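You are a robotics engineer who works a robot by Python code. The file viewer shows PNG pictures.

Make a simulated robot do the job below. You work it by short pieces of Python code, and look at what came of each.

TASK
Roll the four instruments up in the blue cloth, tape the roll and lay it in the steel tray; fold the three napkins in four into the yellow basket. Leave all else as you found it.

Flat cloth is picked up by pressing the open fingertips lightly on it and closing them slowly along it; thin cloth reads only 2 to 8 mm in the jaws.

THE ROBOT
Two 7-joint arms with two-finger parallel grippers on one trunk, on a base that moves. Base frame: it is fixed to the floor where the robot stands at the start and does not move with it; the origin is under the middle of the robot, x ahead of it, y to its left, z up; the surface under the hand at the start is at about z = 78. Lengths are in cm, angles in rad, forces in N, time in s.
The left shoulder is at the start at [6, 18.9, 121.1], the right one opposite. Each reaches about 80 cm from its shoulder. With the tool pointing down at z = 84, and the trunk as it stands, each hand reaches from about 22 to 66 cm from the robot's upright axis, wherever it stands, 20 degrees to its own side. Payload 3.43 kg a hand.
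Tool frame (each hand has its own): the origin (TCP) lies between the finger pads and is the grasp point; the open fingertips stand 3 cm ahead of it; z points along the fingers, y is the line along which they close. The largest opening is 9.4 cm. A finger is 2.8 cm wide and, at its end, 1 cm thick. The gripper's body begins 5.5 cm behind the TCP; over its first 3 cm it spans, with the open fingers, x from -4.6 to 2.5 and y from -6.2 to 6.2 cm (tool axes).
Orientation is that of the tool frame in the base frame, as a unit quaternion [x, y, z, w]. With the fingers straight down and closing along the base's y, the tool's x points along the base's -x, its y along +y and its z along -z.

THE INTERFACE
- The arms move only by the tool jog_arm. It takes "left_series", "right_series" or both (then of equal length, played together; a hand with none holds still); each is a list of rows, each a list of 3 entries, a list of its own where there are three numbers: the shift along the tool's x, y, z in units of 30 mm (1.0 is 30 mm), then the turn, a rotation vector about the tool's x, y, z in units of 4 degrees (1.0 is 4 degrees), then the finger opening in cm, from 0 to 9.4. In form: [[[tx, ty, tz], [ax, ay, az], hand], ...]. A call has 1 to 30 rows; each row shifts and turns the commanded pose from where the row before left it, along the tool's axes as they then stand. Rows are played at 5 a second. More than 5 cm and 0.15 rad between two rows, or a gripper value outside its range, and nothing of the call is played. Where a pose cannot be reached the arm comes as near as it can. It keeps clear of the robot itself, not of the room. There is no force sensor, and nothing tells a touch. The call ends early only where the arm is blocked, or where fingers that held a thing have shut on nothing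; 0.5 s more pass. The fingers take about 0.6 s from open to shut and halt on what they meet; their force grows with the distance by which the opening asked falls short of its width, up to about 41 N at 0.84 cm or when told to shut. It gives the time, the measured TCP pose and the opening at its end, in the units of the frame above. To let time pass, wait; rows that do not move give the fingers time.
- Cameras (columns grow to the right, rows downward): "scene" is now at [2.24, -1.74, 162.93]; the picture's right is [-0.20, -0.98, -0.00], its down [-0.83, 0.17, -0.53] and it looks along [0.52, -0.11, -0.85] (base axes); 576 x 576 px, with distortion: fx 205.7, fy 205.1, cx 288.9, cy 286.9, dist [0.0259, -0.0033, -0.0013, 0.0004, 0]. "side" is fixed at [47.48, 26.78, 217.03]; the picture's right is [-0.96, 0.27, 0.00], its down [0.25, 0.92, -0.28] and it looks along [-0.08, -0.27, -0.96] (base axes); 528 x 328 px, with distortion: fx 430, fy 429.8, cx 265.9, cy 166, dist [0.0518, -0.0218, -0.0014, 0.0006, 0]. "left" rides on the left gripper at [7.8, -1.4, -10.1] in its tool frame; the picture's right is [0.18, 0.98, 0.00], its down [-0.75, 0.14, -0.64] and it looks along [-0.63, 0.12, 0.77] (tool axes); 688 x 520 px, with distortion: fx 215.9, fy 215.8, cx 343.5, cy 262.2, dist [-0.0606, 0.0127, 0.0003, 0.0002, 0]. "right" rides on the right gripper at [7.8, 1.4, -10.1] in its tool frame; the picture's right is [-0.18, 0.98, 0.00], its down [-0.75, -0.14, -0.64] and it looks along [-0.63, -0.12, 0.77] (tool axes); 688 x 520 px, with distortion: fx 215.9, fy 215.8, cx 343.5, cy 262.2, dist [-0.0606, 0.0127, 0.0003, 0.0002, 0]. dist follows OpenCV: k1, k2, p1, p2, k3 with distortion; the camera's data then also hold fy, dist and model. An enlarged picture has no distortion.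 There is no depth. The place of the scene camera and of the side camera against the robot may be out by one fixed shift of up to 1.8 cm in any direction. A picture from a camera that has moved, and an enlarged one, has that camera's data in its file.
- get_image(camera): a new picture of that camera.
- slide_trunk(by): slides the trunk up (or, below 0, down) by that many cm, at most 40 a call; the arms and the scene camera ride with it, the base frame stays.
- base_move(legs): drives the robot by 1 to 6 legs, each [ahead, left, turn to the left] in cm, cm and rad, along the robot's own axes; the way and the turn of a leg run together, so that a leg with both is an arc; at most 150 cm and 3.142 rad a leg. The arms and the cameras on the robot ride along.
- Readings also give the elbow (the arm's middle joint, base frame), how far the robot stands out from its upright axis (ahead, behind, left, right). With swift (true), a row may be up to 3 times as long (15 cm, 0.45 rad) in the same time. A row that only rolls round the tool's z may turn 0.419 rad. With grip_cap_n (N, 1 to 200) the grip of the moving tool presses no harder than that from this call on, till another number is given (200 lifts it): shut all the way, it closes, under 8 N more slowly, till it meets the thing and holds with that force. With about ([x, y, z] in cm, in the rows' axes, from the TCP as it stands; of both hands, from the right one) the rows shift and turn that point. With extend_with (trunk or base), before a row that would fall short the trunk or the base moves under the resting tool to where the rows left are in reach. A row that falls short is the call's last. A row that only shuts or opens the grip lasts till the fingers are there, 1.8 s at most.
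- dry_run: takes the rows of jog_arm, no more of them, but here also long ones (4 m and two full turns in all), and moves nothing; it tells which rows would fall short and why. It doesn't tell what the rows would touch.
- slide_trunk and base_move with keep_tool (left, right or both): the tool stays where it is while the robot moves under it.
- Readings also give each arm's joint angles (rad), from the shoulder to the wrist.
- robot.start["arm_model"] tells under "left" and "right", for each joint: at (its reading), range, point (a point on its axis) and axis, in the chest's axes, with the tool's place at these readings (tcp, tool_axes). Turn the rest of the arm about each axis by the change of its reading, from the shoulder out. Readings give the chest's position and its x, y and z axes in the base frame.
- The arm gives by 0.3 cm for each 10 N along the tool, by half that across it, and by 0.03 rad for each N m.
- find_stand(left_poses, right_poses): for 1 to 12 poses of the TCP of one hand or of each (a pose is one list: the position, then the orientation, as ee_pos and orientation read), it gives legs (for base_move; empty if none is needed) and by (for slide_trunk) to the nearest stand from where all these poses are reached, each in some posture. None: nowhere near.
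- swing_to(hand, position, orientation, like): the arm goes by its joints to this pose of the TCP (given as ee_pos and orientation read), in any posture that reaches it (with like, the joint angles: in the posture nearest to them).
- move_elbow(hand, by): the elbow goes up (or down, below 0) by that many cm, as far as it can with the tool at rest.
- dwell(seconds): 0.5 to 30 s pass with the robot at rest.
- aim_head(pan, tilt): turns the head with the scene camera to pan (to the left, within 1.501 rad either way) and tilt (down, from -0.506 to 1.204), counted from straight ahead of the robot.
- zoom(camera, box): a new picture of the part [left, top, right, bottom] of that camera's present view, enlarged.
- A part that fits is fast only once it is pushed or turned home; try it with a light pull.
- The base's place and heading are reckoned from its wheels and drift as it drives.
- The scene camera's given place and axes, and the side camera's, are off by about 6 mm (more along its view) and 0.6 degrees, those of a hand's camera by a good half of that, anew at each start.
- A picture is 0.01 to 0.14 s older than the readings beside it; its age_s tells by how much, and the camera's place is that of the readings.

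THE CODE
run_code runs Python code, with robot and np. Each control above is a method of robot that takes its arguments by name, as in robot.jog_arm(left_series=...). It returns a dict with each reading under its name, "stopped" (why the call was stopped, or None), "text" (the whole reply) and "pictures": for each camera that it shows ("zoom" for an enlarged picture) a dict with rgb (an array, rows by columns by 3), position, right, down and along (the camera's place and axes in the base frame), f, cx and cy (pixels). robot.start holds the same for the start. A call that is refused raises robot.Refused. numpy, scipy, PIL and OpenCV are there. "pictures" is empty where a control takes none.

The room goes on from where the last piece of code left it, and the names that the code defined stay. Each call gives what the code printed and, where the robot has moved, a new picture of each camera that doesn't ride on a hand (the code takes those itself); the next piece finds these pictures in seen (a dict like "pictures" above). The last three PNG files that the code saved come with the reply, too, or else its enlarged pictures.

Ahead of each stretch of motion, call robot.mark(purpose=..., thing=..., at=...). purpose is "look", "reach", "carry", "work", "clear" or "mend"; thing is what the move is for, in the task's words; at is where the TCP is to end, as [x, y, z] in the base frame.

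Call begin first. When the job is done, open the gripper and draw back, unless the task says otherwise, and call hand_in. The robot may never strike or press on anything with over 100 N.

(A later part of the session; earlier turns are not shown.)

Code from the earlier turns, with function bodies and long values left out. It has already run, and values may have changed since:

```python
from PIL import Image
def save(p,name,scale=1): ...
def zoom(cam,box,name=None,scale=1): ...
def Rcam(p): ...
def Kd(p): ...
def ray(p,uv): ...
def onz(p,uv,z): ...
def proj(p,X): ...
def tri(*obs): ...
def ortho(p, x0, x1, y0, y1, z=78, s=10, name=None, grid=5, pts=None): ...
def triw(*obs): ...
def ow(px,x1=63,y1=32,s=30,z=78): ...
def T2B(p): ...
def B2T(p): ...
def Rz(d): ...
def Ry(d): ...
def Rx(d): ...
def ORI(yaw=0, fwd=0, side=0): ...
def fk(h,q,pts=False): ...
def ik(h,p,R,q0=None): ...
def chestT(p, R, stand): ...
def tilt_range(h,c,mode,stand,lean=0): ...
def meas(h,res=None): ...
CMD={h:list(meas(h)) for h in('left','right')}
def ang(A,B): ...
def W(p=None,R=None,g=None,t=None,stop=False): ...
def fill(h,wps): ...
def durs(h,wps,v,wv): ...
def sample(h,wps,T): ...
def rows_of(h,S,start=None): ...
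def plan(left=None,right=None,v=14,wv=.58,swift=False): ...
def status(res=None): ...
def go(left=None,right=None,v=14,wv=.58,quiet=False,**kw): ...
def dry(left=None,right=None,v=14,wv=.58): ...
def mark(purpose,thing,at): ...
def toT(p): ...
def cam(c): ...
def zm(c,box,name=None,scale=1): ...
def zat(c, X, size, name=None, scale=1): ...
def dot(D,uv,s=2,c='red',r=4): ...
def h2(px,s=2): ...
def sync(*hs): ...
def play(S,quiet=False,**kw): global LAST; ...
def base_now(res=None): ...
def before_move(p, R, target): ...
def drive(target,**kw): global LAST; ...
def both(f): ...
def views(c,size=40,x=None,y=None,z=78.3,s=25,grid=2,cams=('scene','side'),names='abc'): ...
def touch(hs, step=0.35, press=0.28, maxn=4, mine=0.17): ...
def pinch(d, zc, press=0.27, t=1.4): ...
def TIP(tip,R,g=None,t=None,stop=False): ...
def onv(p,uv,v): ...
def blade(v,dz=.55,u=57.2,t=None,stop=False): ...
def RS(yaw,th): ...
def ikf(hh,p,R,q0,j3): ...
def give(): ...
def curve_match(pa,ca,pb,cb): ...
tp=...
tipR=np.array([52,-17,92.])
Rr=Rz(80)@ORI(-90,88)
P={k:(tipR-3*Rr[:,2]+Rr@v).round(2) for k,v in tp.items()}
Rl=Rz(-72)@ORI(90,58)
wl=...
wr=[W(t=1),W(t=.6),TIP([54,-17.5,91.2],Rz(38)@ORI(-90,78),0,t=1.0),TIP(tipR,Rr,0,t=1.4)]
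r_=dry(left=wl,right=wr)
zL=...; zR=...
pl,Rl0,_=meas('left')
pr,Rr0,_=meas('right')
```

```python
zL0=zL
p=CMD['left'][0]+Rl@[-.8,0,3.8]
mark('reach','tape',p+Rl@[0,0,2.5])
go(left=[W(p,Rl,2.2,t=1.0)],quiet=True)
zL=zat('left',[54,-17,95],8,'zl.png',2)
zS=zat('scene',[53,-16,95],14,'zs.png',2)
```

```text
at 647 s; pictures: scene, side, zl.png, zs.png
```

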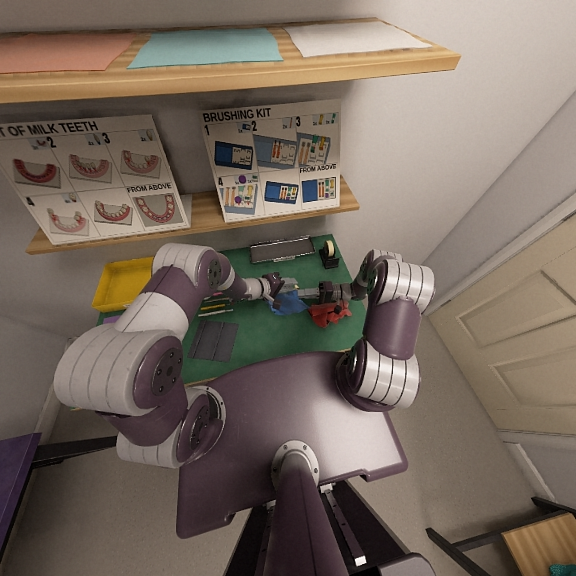

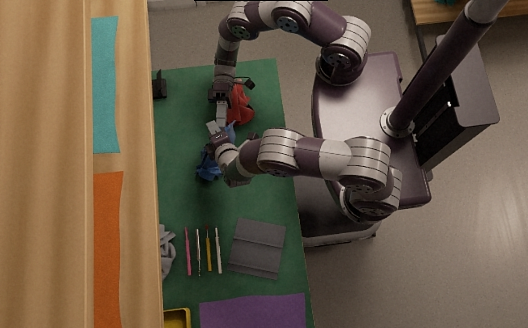

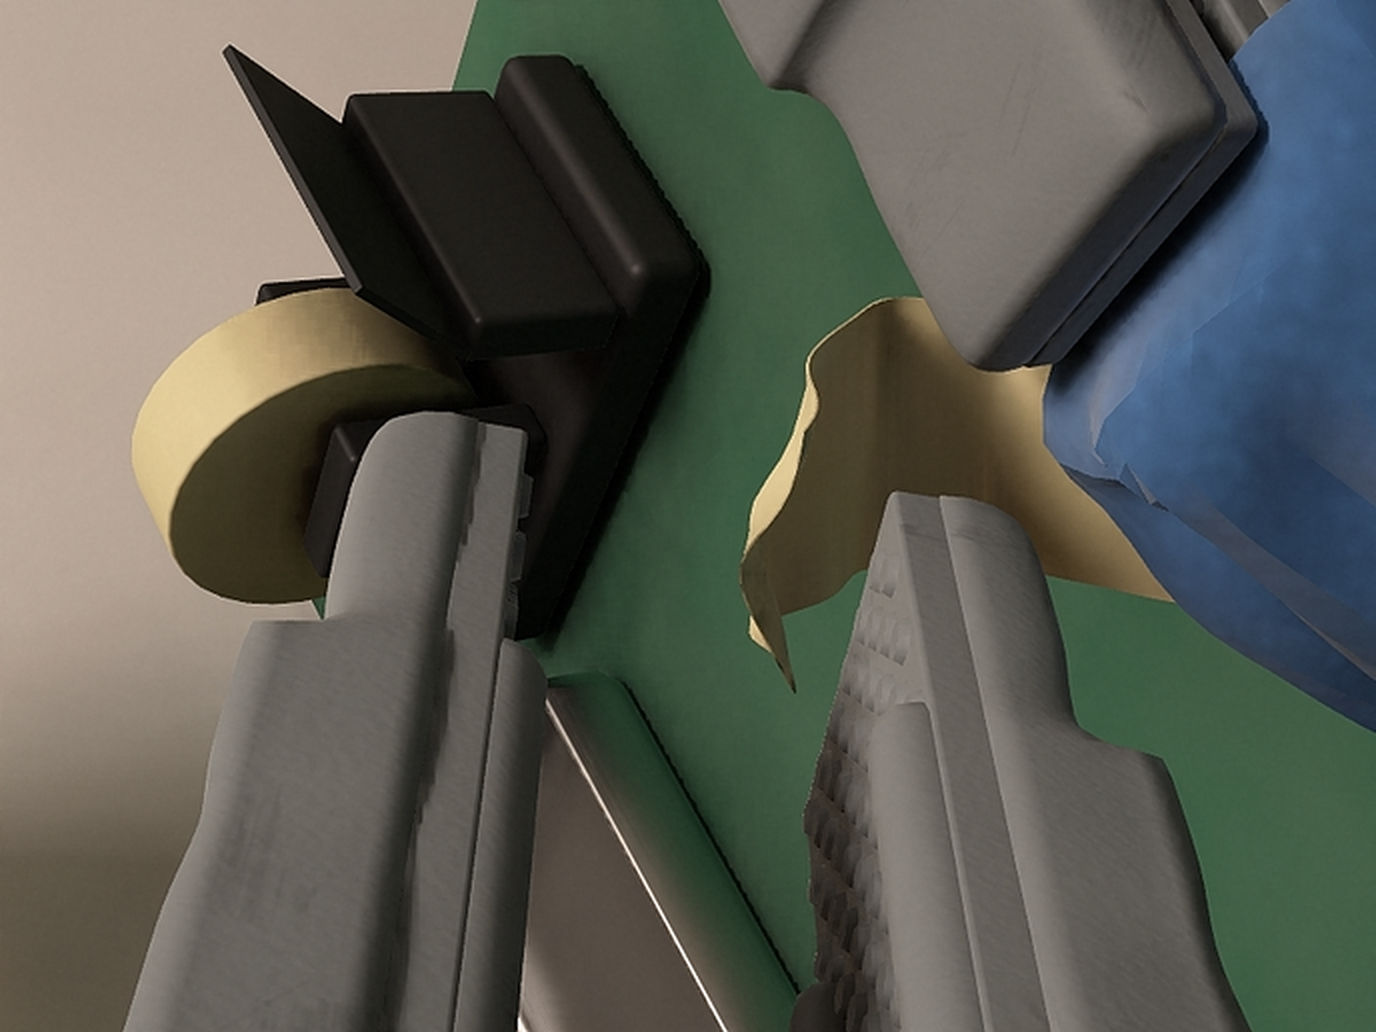

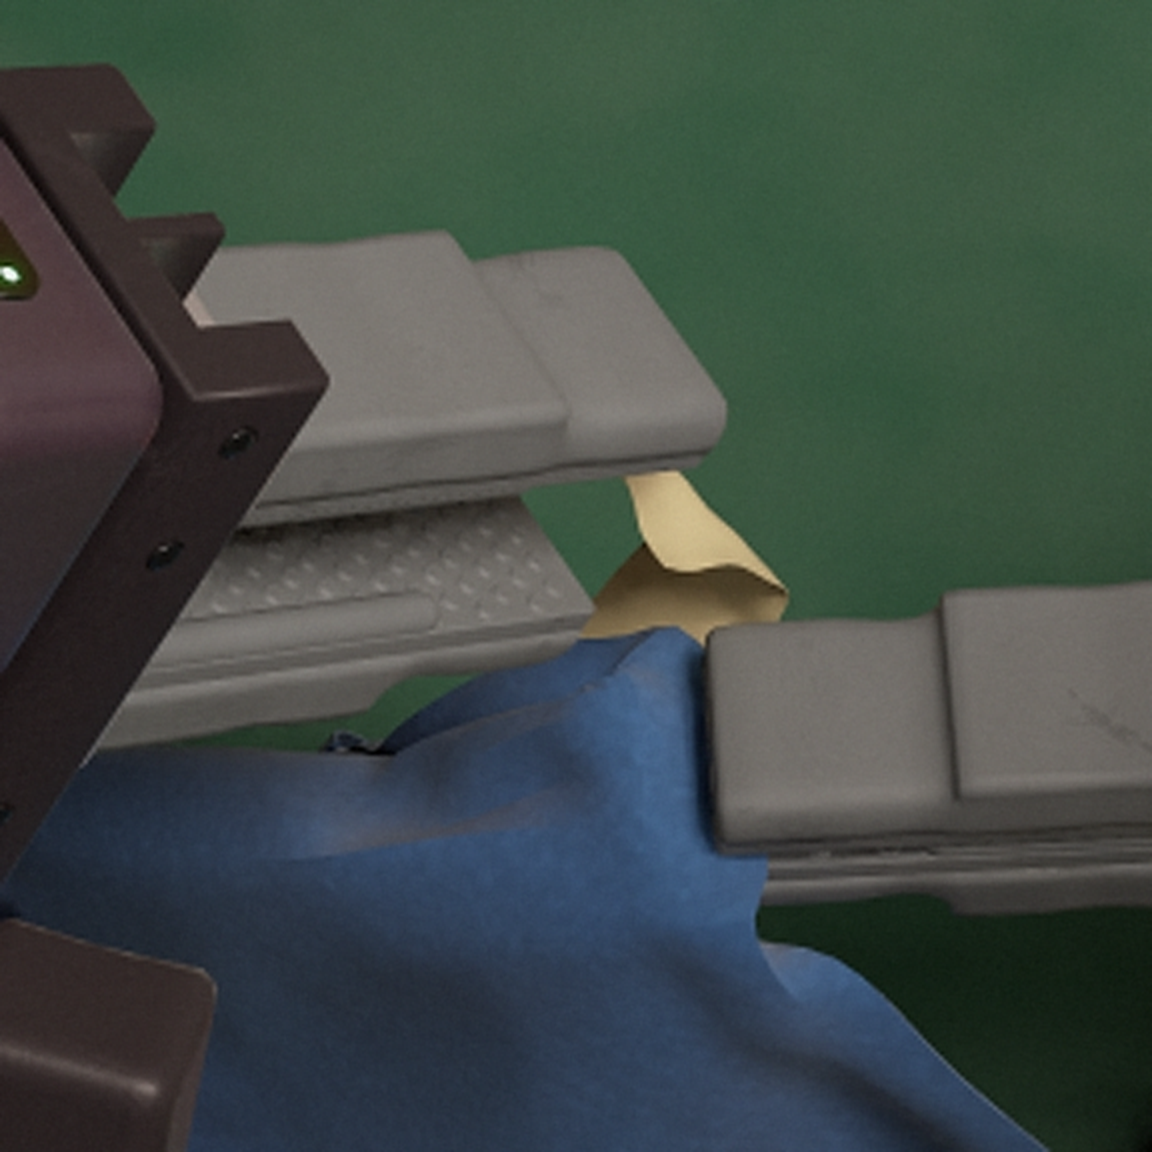

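```python
pl,Rl0,_=meas('left')
for n,a,b in [('c1',(756,500),(818,408)),('kink',(695,632),(741,575)),('c2',(738,726),(794,691)),('r',(706,688),(751,638)),('base',(810,425),(880,300)),('rtip',(1085,283),(1258,130)),('rtip2',(940,474),(1058,360))]:
    X,res=tri((zL0,h2(a)),(zL,h2(b)));print(n,X,res,(Rl0.T@(X-pl)).round(2))
```

```text
c1 [ 52.51 -16.69  94.64] [0.01 0.01] [1.31 0.56 4.12]
kink [ 53.81 -16.26  95.03] [0.02 0.02] [-0.06  0.24  3.91]
c2 [ 54.67 -15.68  94.45] [0.02 0.02] [-1.05  0.88  3.98]
r [ 54.94 -16.44  94.33] [0.02 0.02] [-1.07  0.56  4.73]
base [ 53.22 -18.4   92.65] [0. 0.] [1.17 1.26 6.75]
rtip [ 49.72 -16.23  92.52] [0.01 0.01] [3.83 3.05 4.15]
rtip2 [ 52.45 -16.81  92.23] [0.04 0.04] [1.41 2.55 5.49]
at 647 s; pictures: none, as the robot has not moved
```

```python
p=CMD['left'][0]+Rl@[0,.45,2.3]
go(left=[W(p,Rl,1.7,t=.8,stop=True),W(p+Rl@[0,-.1,0],Rl,0,t=.6),W(t=.4)],quiet=True);print(give())
zL=zat('left',[54,-17,94.5],8,'zl.png',2)
zS=zat('scene',[53,-16,95],14,'zs.png',1)
```

```text
([array([-0.02,  0.08,  0.04]), array([ 0.14, -0.07,  0.1 ])], 0.17, 0.17)
at 651 s; pictures: scene, side, zl.png, zs.png
```

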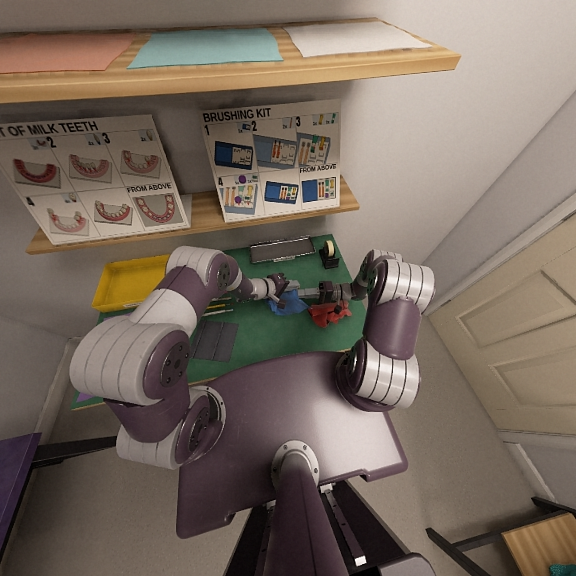

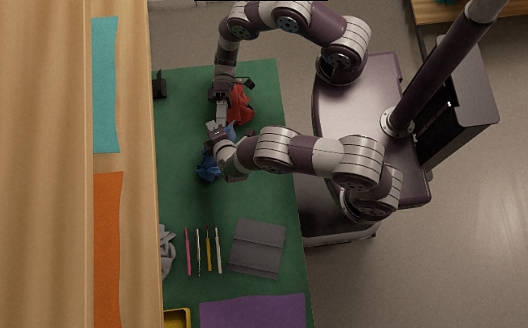

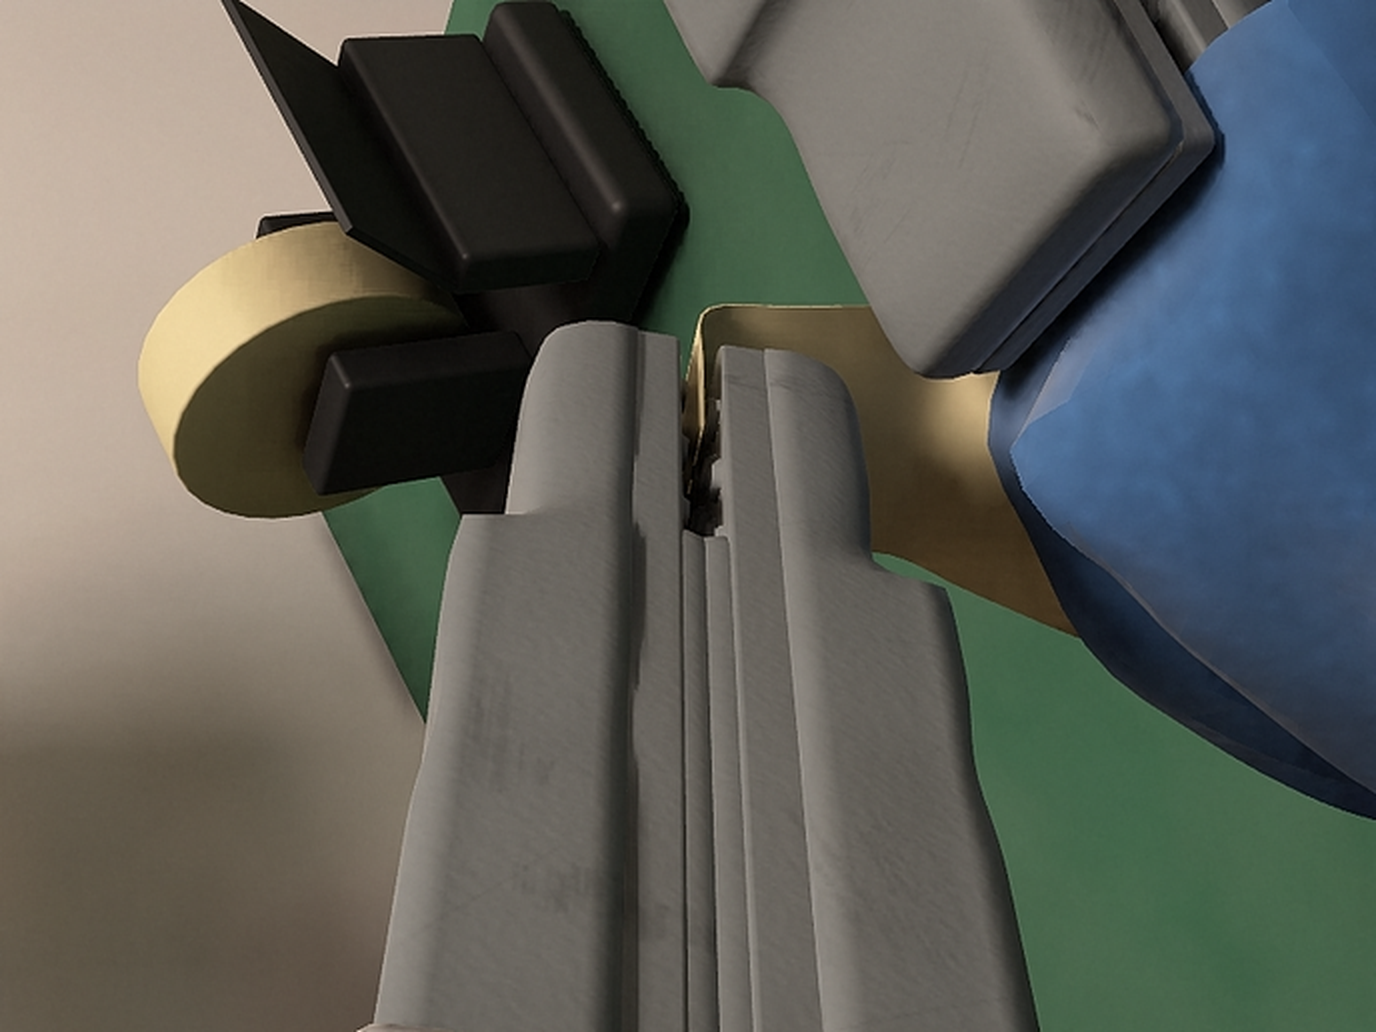

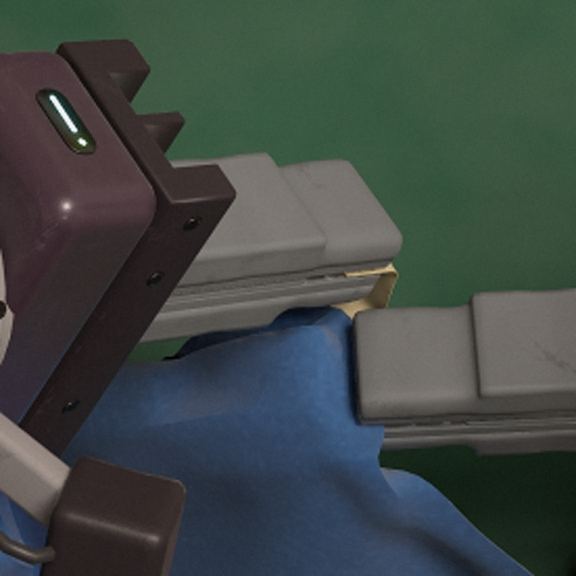

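```python
p=CMD['left'][0]+[2.0,1.0,1.8]
mark('mend','tape',p)
go(left=[W(p,Rl,0,t=1.2)],quiet=True);print(give())
zL=zat('left',[54.5,-16.5,94.5],10,'zl.png',2)
zS=zat('scene',[54,-16,95],14,'zs.png',1)
```

```text
([array([-0.07,  0.11,  0.15]), array([ 0.09, -0.02,  0.05])], 0.17, 0.17)
at 654 s; pictures: scene, side, zl.png, zs.png
```

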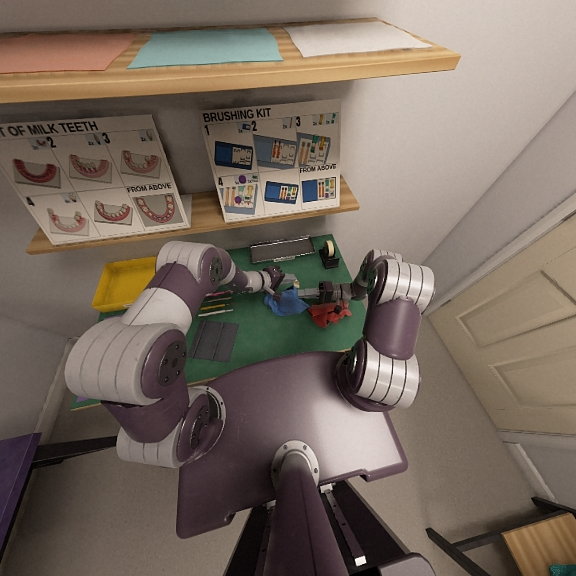

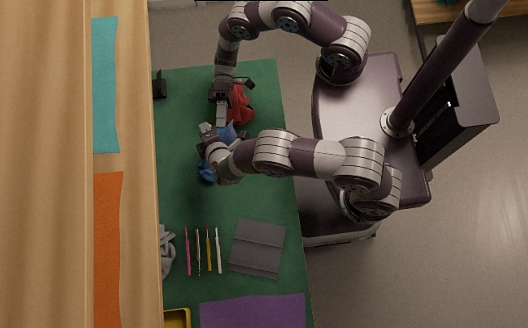

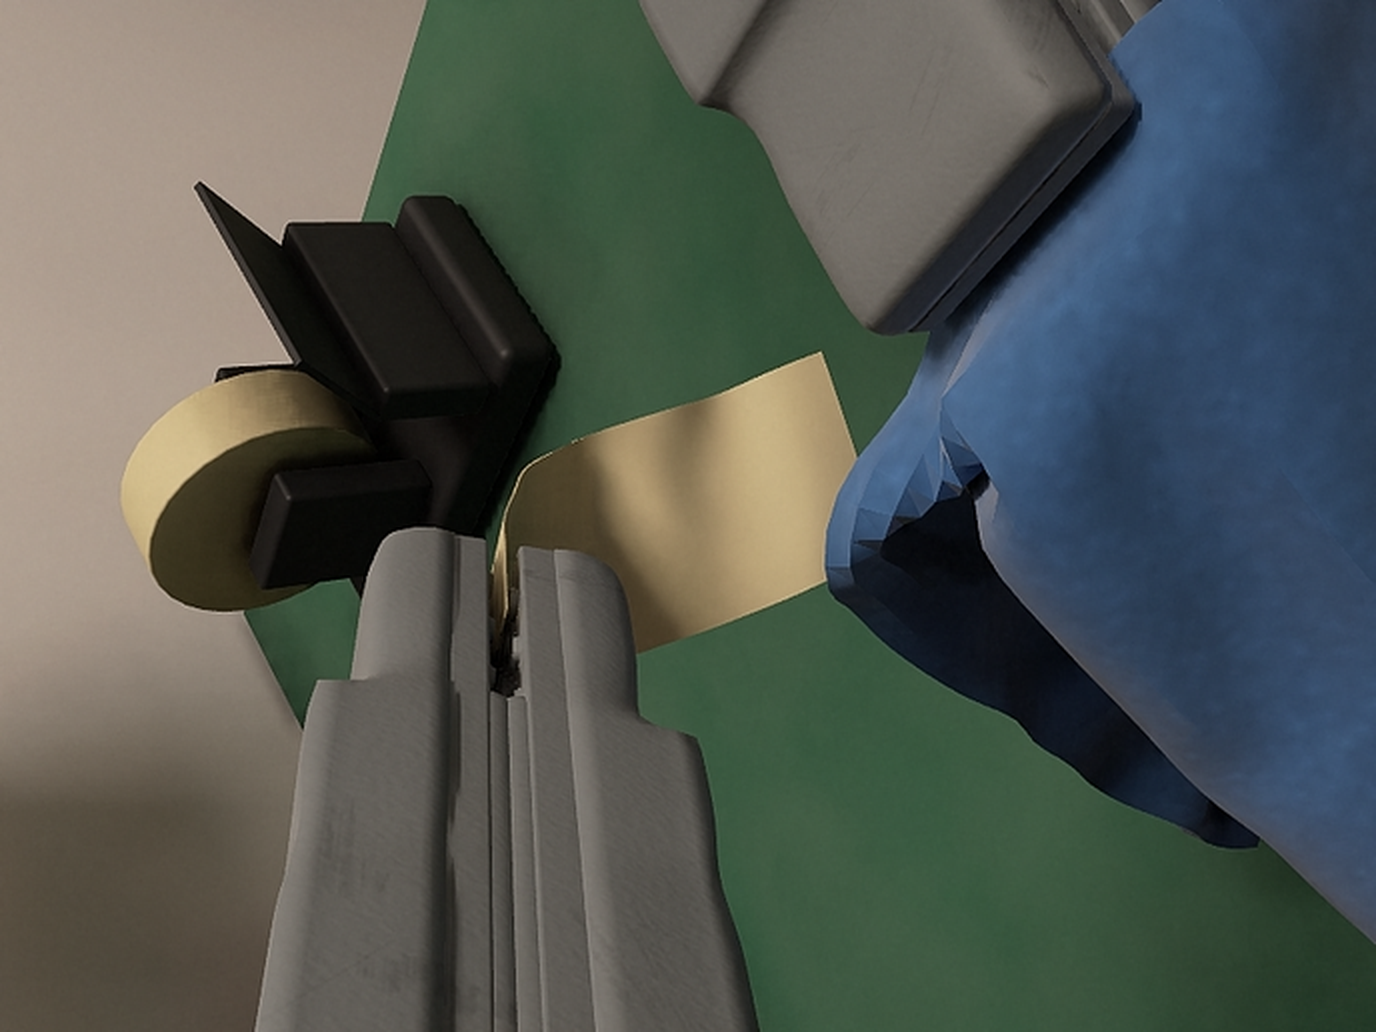

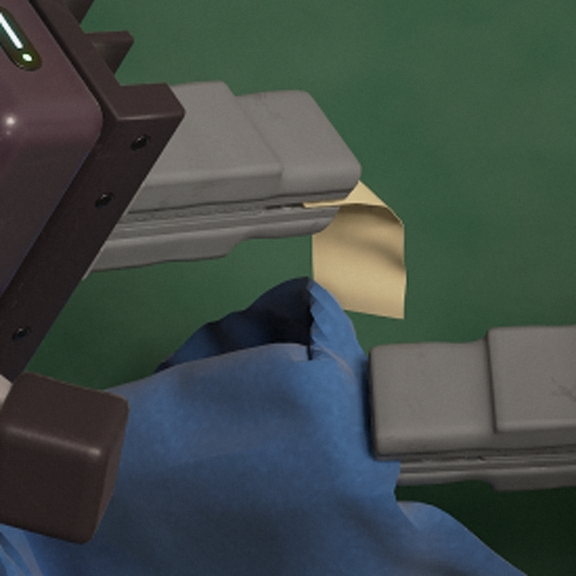

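```python
zR=zat('right',[55,-17,94],9,'zr.png',2)
pS=cam('scene');ortho(pS,28,72,0,40,z=78.5,s=16,name='o.png')
print(tri((zL,h2((822,352))),(zS,(404,318))))
```

```text
(array([ 55.17, -19.35,  90.23]), array([0.19, 0.19]))
at 655 s; pictures: zr.png, o.png
```

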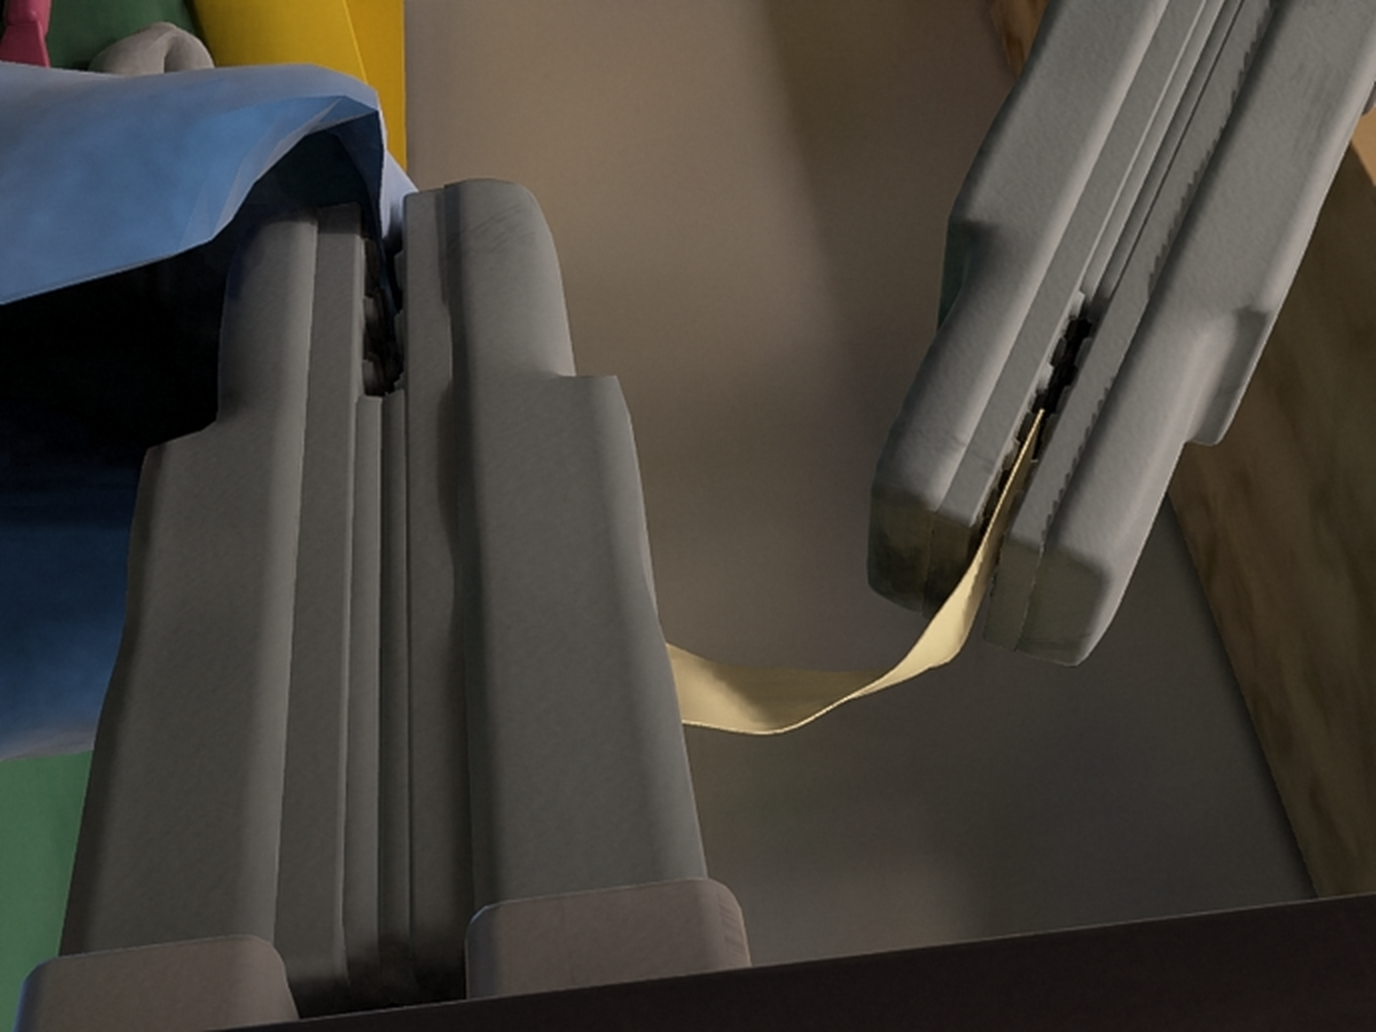

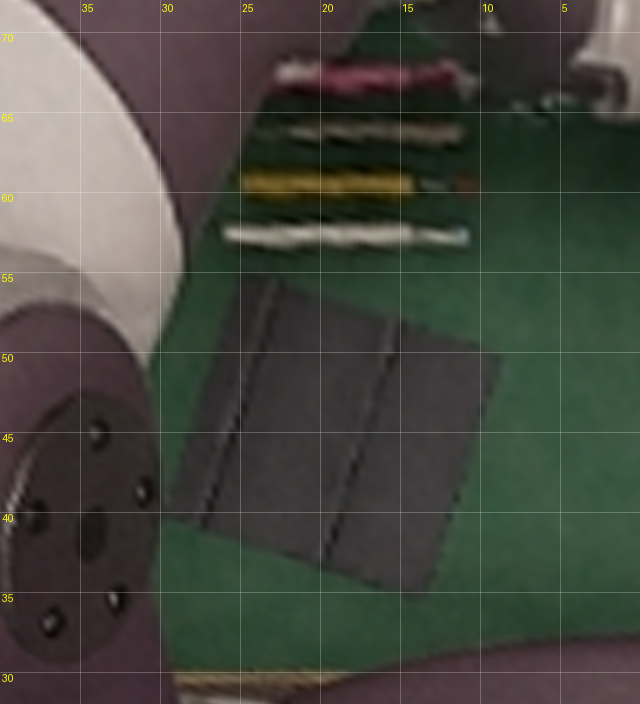

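```python
Rp=Rz(-16)@ORI(-90,35)
wl=[TIP([55,-8,98],Rz(-80)@ORI(90,38),0,t=1.0),TIP([52,4,95],Rz(-135)@ORI(90,3),0,t=1.8),TIP([48,14.3,90],ORI(-90,0),0,t=1.4),TIP([47,16,87],ORI(-97,32),0,t=1.2),TIP([44,21.6,82],Rp,0,t=1.0)]
wr=[TIP([53,-19,93],Rz(68)@ORI(-90,84),0,t=1.0),TIP([58,-21,99],Rz(20)@ORI(-90,72),0,t=1.8),TIP([62,-23.6,106],ORI(-90,50),0,t=1.4),TIP([62,-22,108],ORI(-90,22),0,t=1.2),TIP([62,-12,109],ORI(-90,22),0,t=1.0)]
r_=dry(left=wl,right=wr)
```

```text
32 rows; right hand would fall short: row 23 (row 23: the arm can't take that pose from this posture; short by 0.5 cm and 0.07 rad; another posture of the arm reaches the last pose; with extend_with the robot looks for a place from which the rows are in reach)
at 655 s; pictures: scene, side
```

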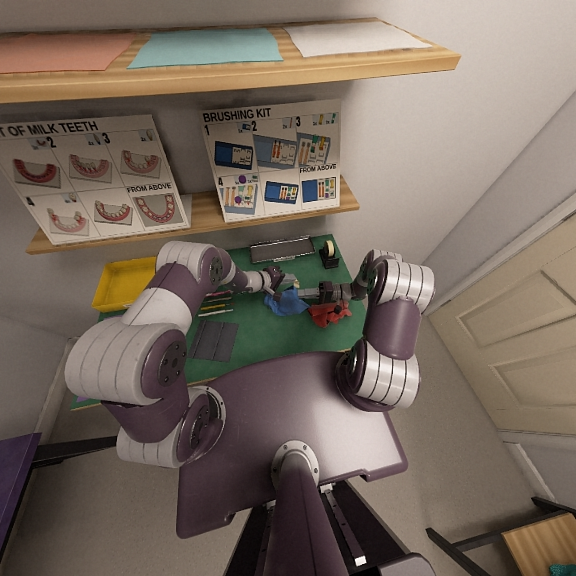

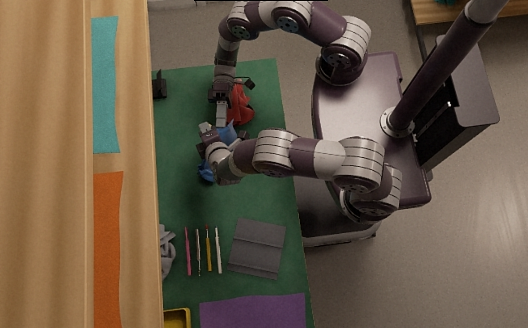

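```python
wr=[TIP([53,-18.5,93],Rz(68)@ORI(-90,84),0,t=1.0),TIP([58,-17,98],Rz(35)@ORI(-90,80),0,t=1.8),TIP([62,-14,104],Rz(15)@ORI(-90,78),0,t=1.4),TIP([64,-11,109],Rz(10)@ORI(-90,78),0,t=1.2),TIP([64,-10,110],Rz(10)@ORI(-90,78),0,t=1.0)]
r_=dry(left=wl,right=wr)
if 'every row' in r_['text']:
    mark('carry','tape',np.array([44,21.6,82])-3*Rp[:,2])
    go(left=wl,right=wr);print(give())
    pL=cam('left');Image.fromarray(pL['rgb']).resize((1376,1040),Image.LANCZOS).save('l.png')
    pR=cam('right');Image.fromarray(pR['rgb']).resize((1376,1040),Image.LANCZOS).save('r.png')
    zS=zat('scene',[62,-8,95],45,'zs.png',2)
```

```text
32 rows; every row is in reach
l p [42.31 22.12 84.43] err [-0.03  0.04 -0.03] aerr 0.006 g 0.13 q [ 0.62  0.55  1.24  1.65 -0.67 -0.82 -1.88] elb [ 35.  28. 128.]
r p [ 61.3  -10.41 110.56] err [ 0.19  0.1  -0.06] aerr 0.008 g 0.17 q [-0.35  0.06  1.12  1.72  0.19 -1.11  1.52] elb [ 32. -17. 140.]
t 663.0 stopped None base [9.28, -6.06, -0.132] chest [9.5, -5.74, 121.5]
([array([-0.03,  0.04, -0.03]), array([ 0.19,  0.1 , -0.06])], 0.13, 0.17)
at 665 s; pictures: scene, side, l.png, r.png, zs.png
```

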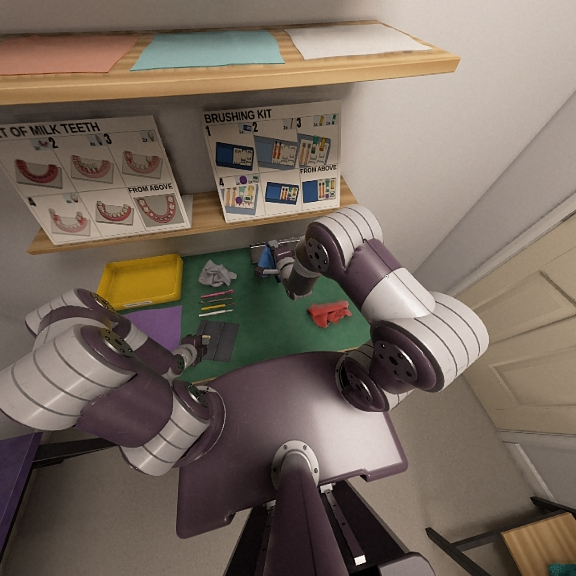

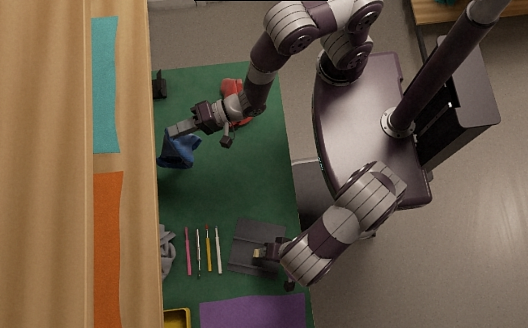

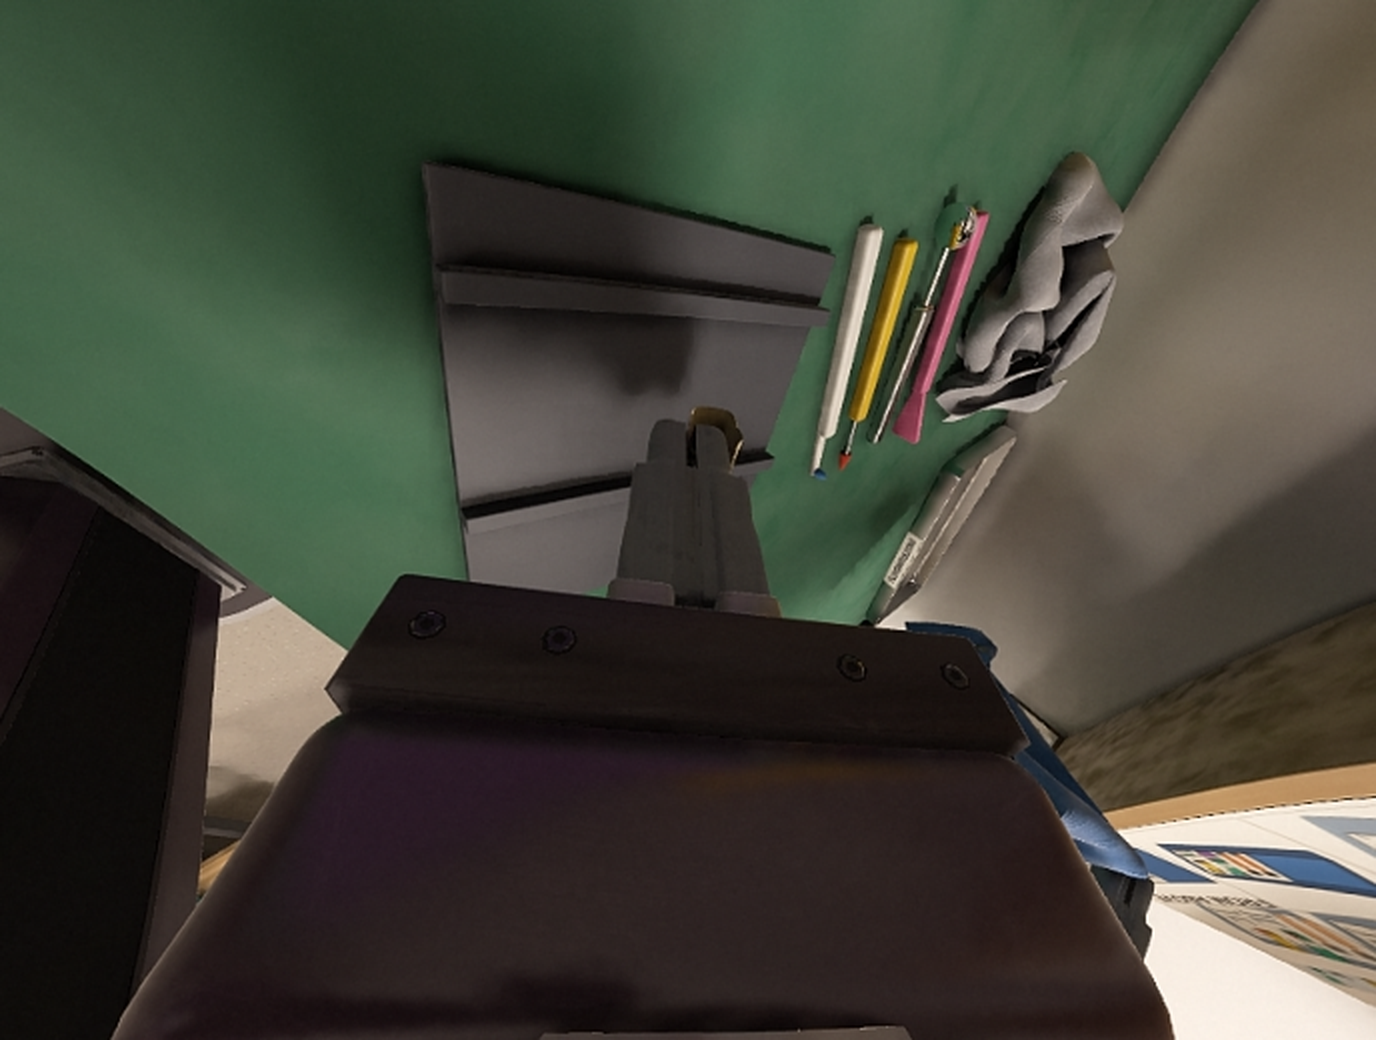

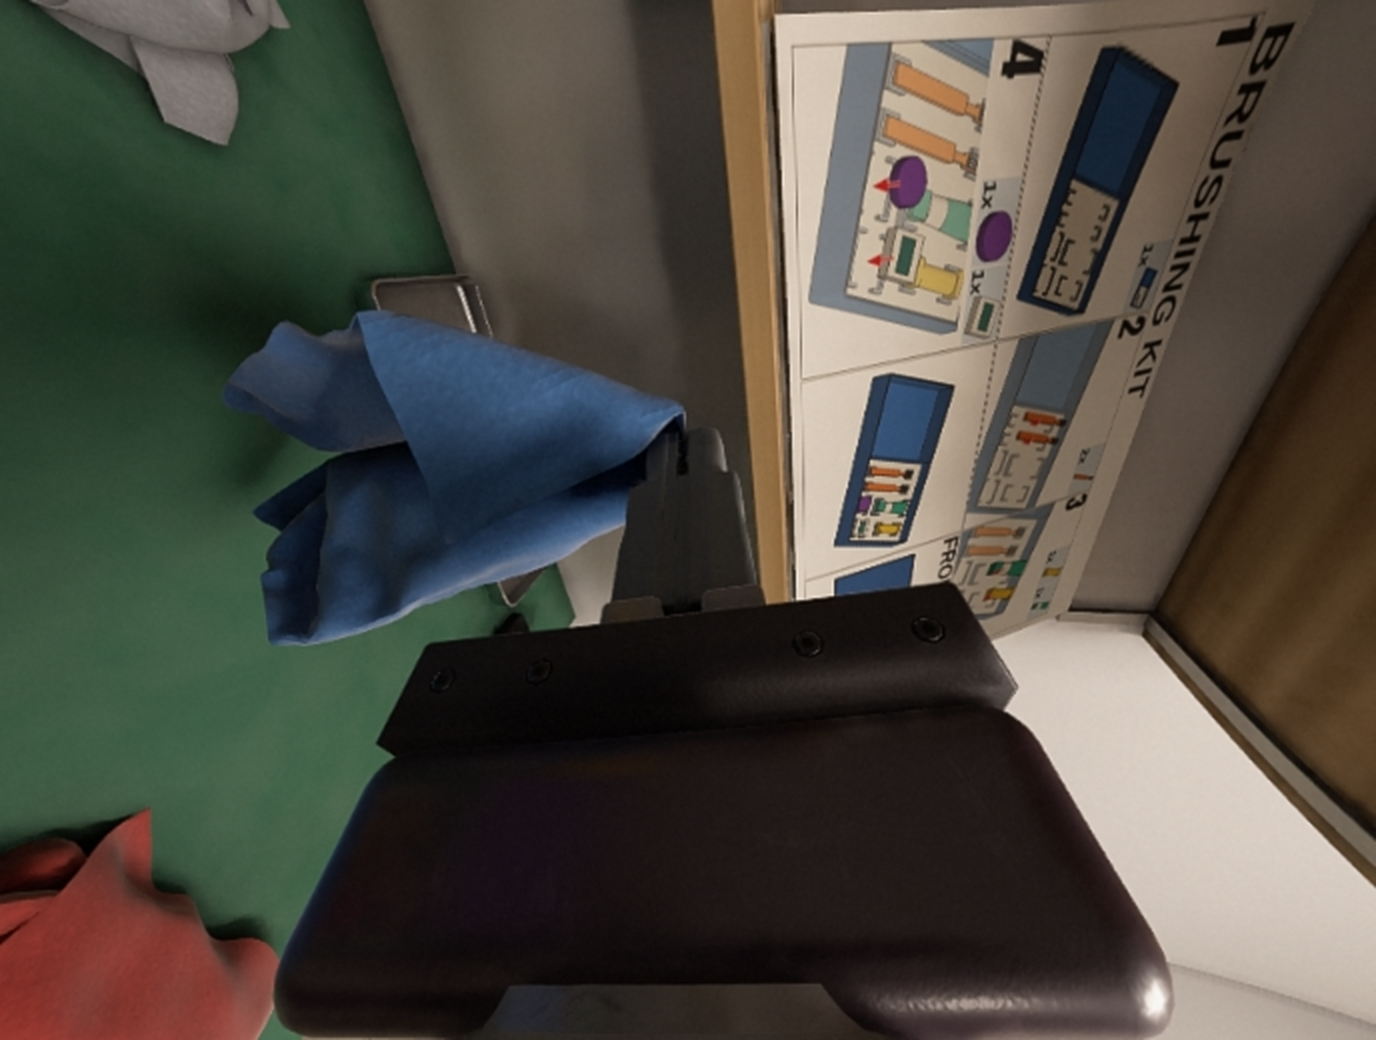

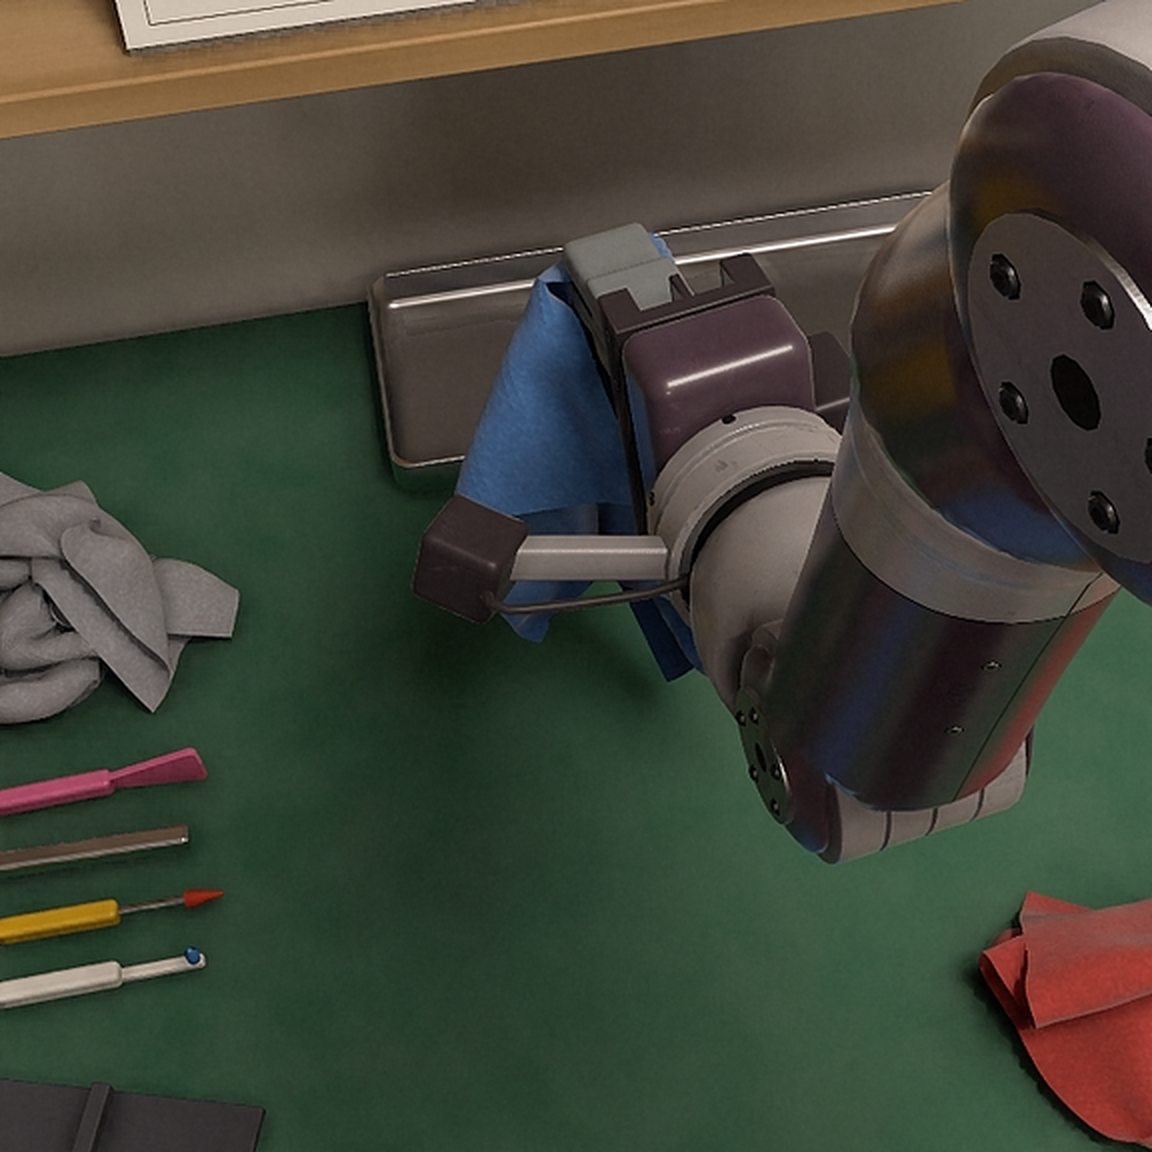

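```python
zL=zm('left',[310,180,400,250],'zl.png',2)
zS=zat('scene',[46,21,81],14,'zs.png',1)
zD=zat('side',[46,21,81],14,'zd.png',1)
```

```text
at 665 s; pictures: zl.png, zs.png, zd.png
```

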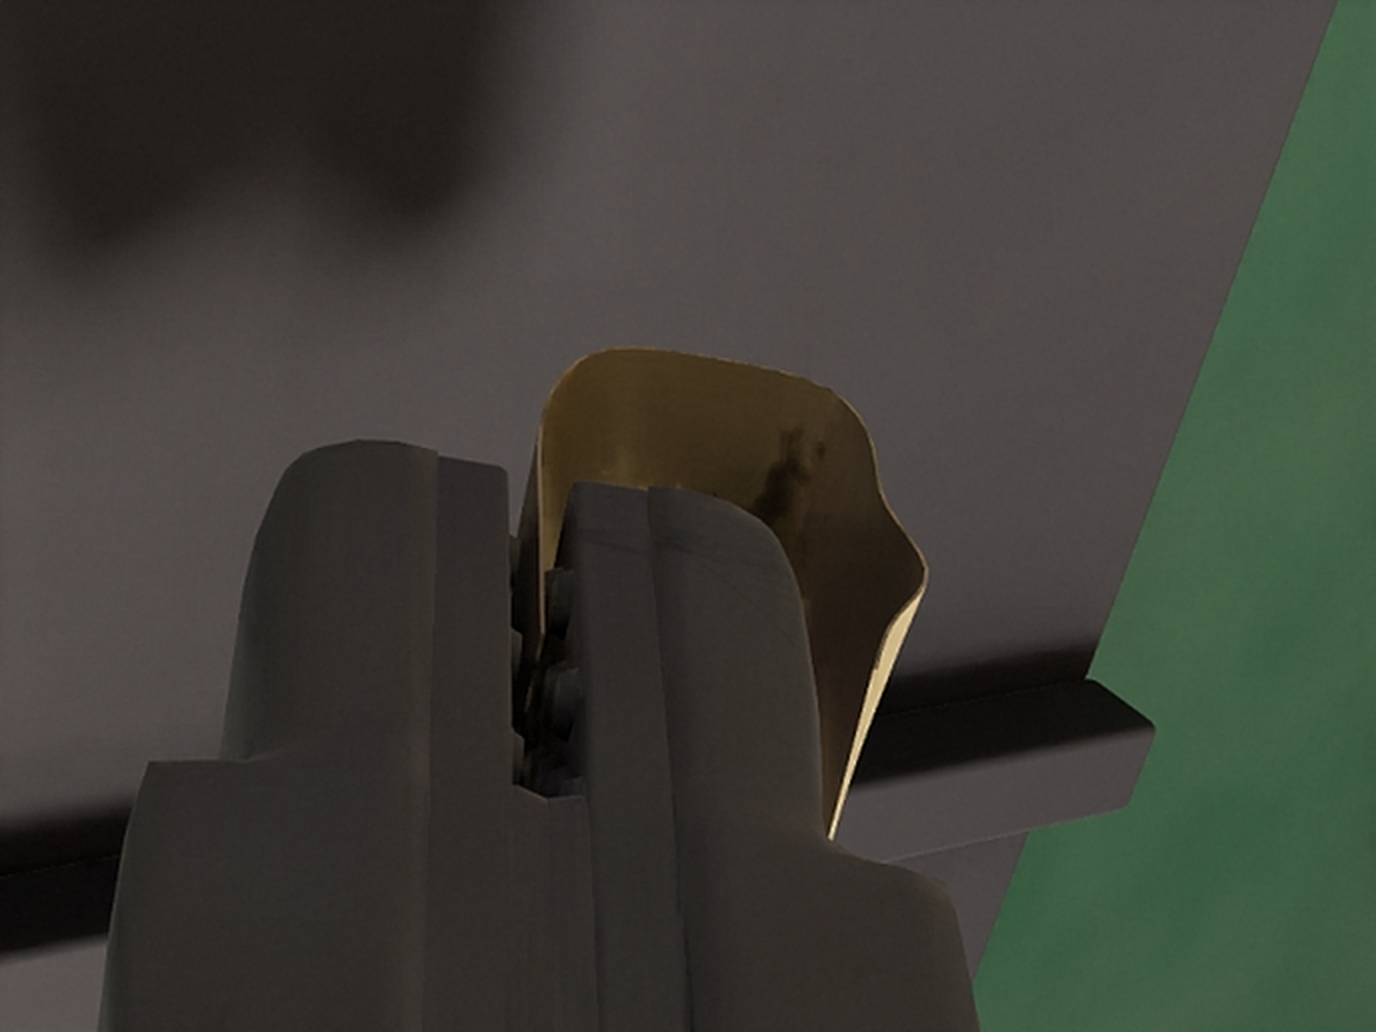

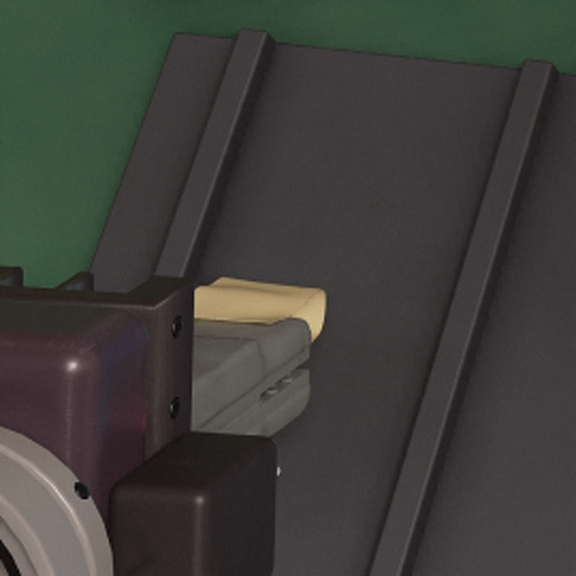

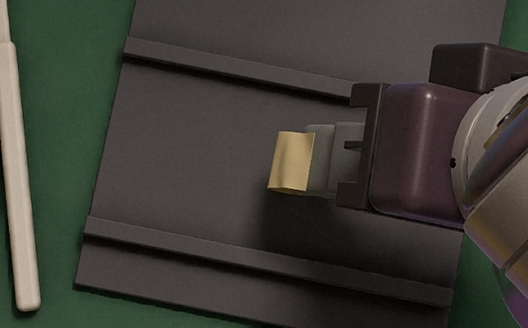

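```python
Rp=Rz(-16)@ORI(-90,4)
w=[TIP([44,21.6,80.6],Rz(-16)@ORI(-90,12),0,t=1.0),TIP([44,21.6,79.3],Rp,0,t=.8)]
r_=dry(left=w+[TIP([44,21.6,84],Rp,1.2,t=1)])
if 'every row' in r_['text']:
    mark('carry','tape',np.array([44,21.6,82]))
    go(left=w)
    zL=zm('left',[310,180,400,250],'zl.png',2)
```

```text
14 rows; every row is in reach
l p [43.8  21.71 82.3 ] err [0.   0.05 0.01] aerr 0.001 g 0.13 q [ 0.28  0.62  1.02  1.54 -0.38 -0.1  -1.75] elb [ 40.  21. 130.]
r p [ 61.31 -10.41 110.57] err [ 0.2   0.1  -0.05] aerr 0.005 g 0.17 q [-0.35  0.06  1.12  1.72  0.19 -1.11  1.52] elb [ 32. -17. 140.]
t 666.9 stopped None base [9.28, -6.06, -0.132] chest [9.54, -5.76, 121.5]
at 667 s; pictures: scene, side, zl.png
```

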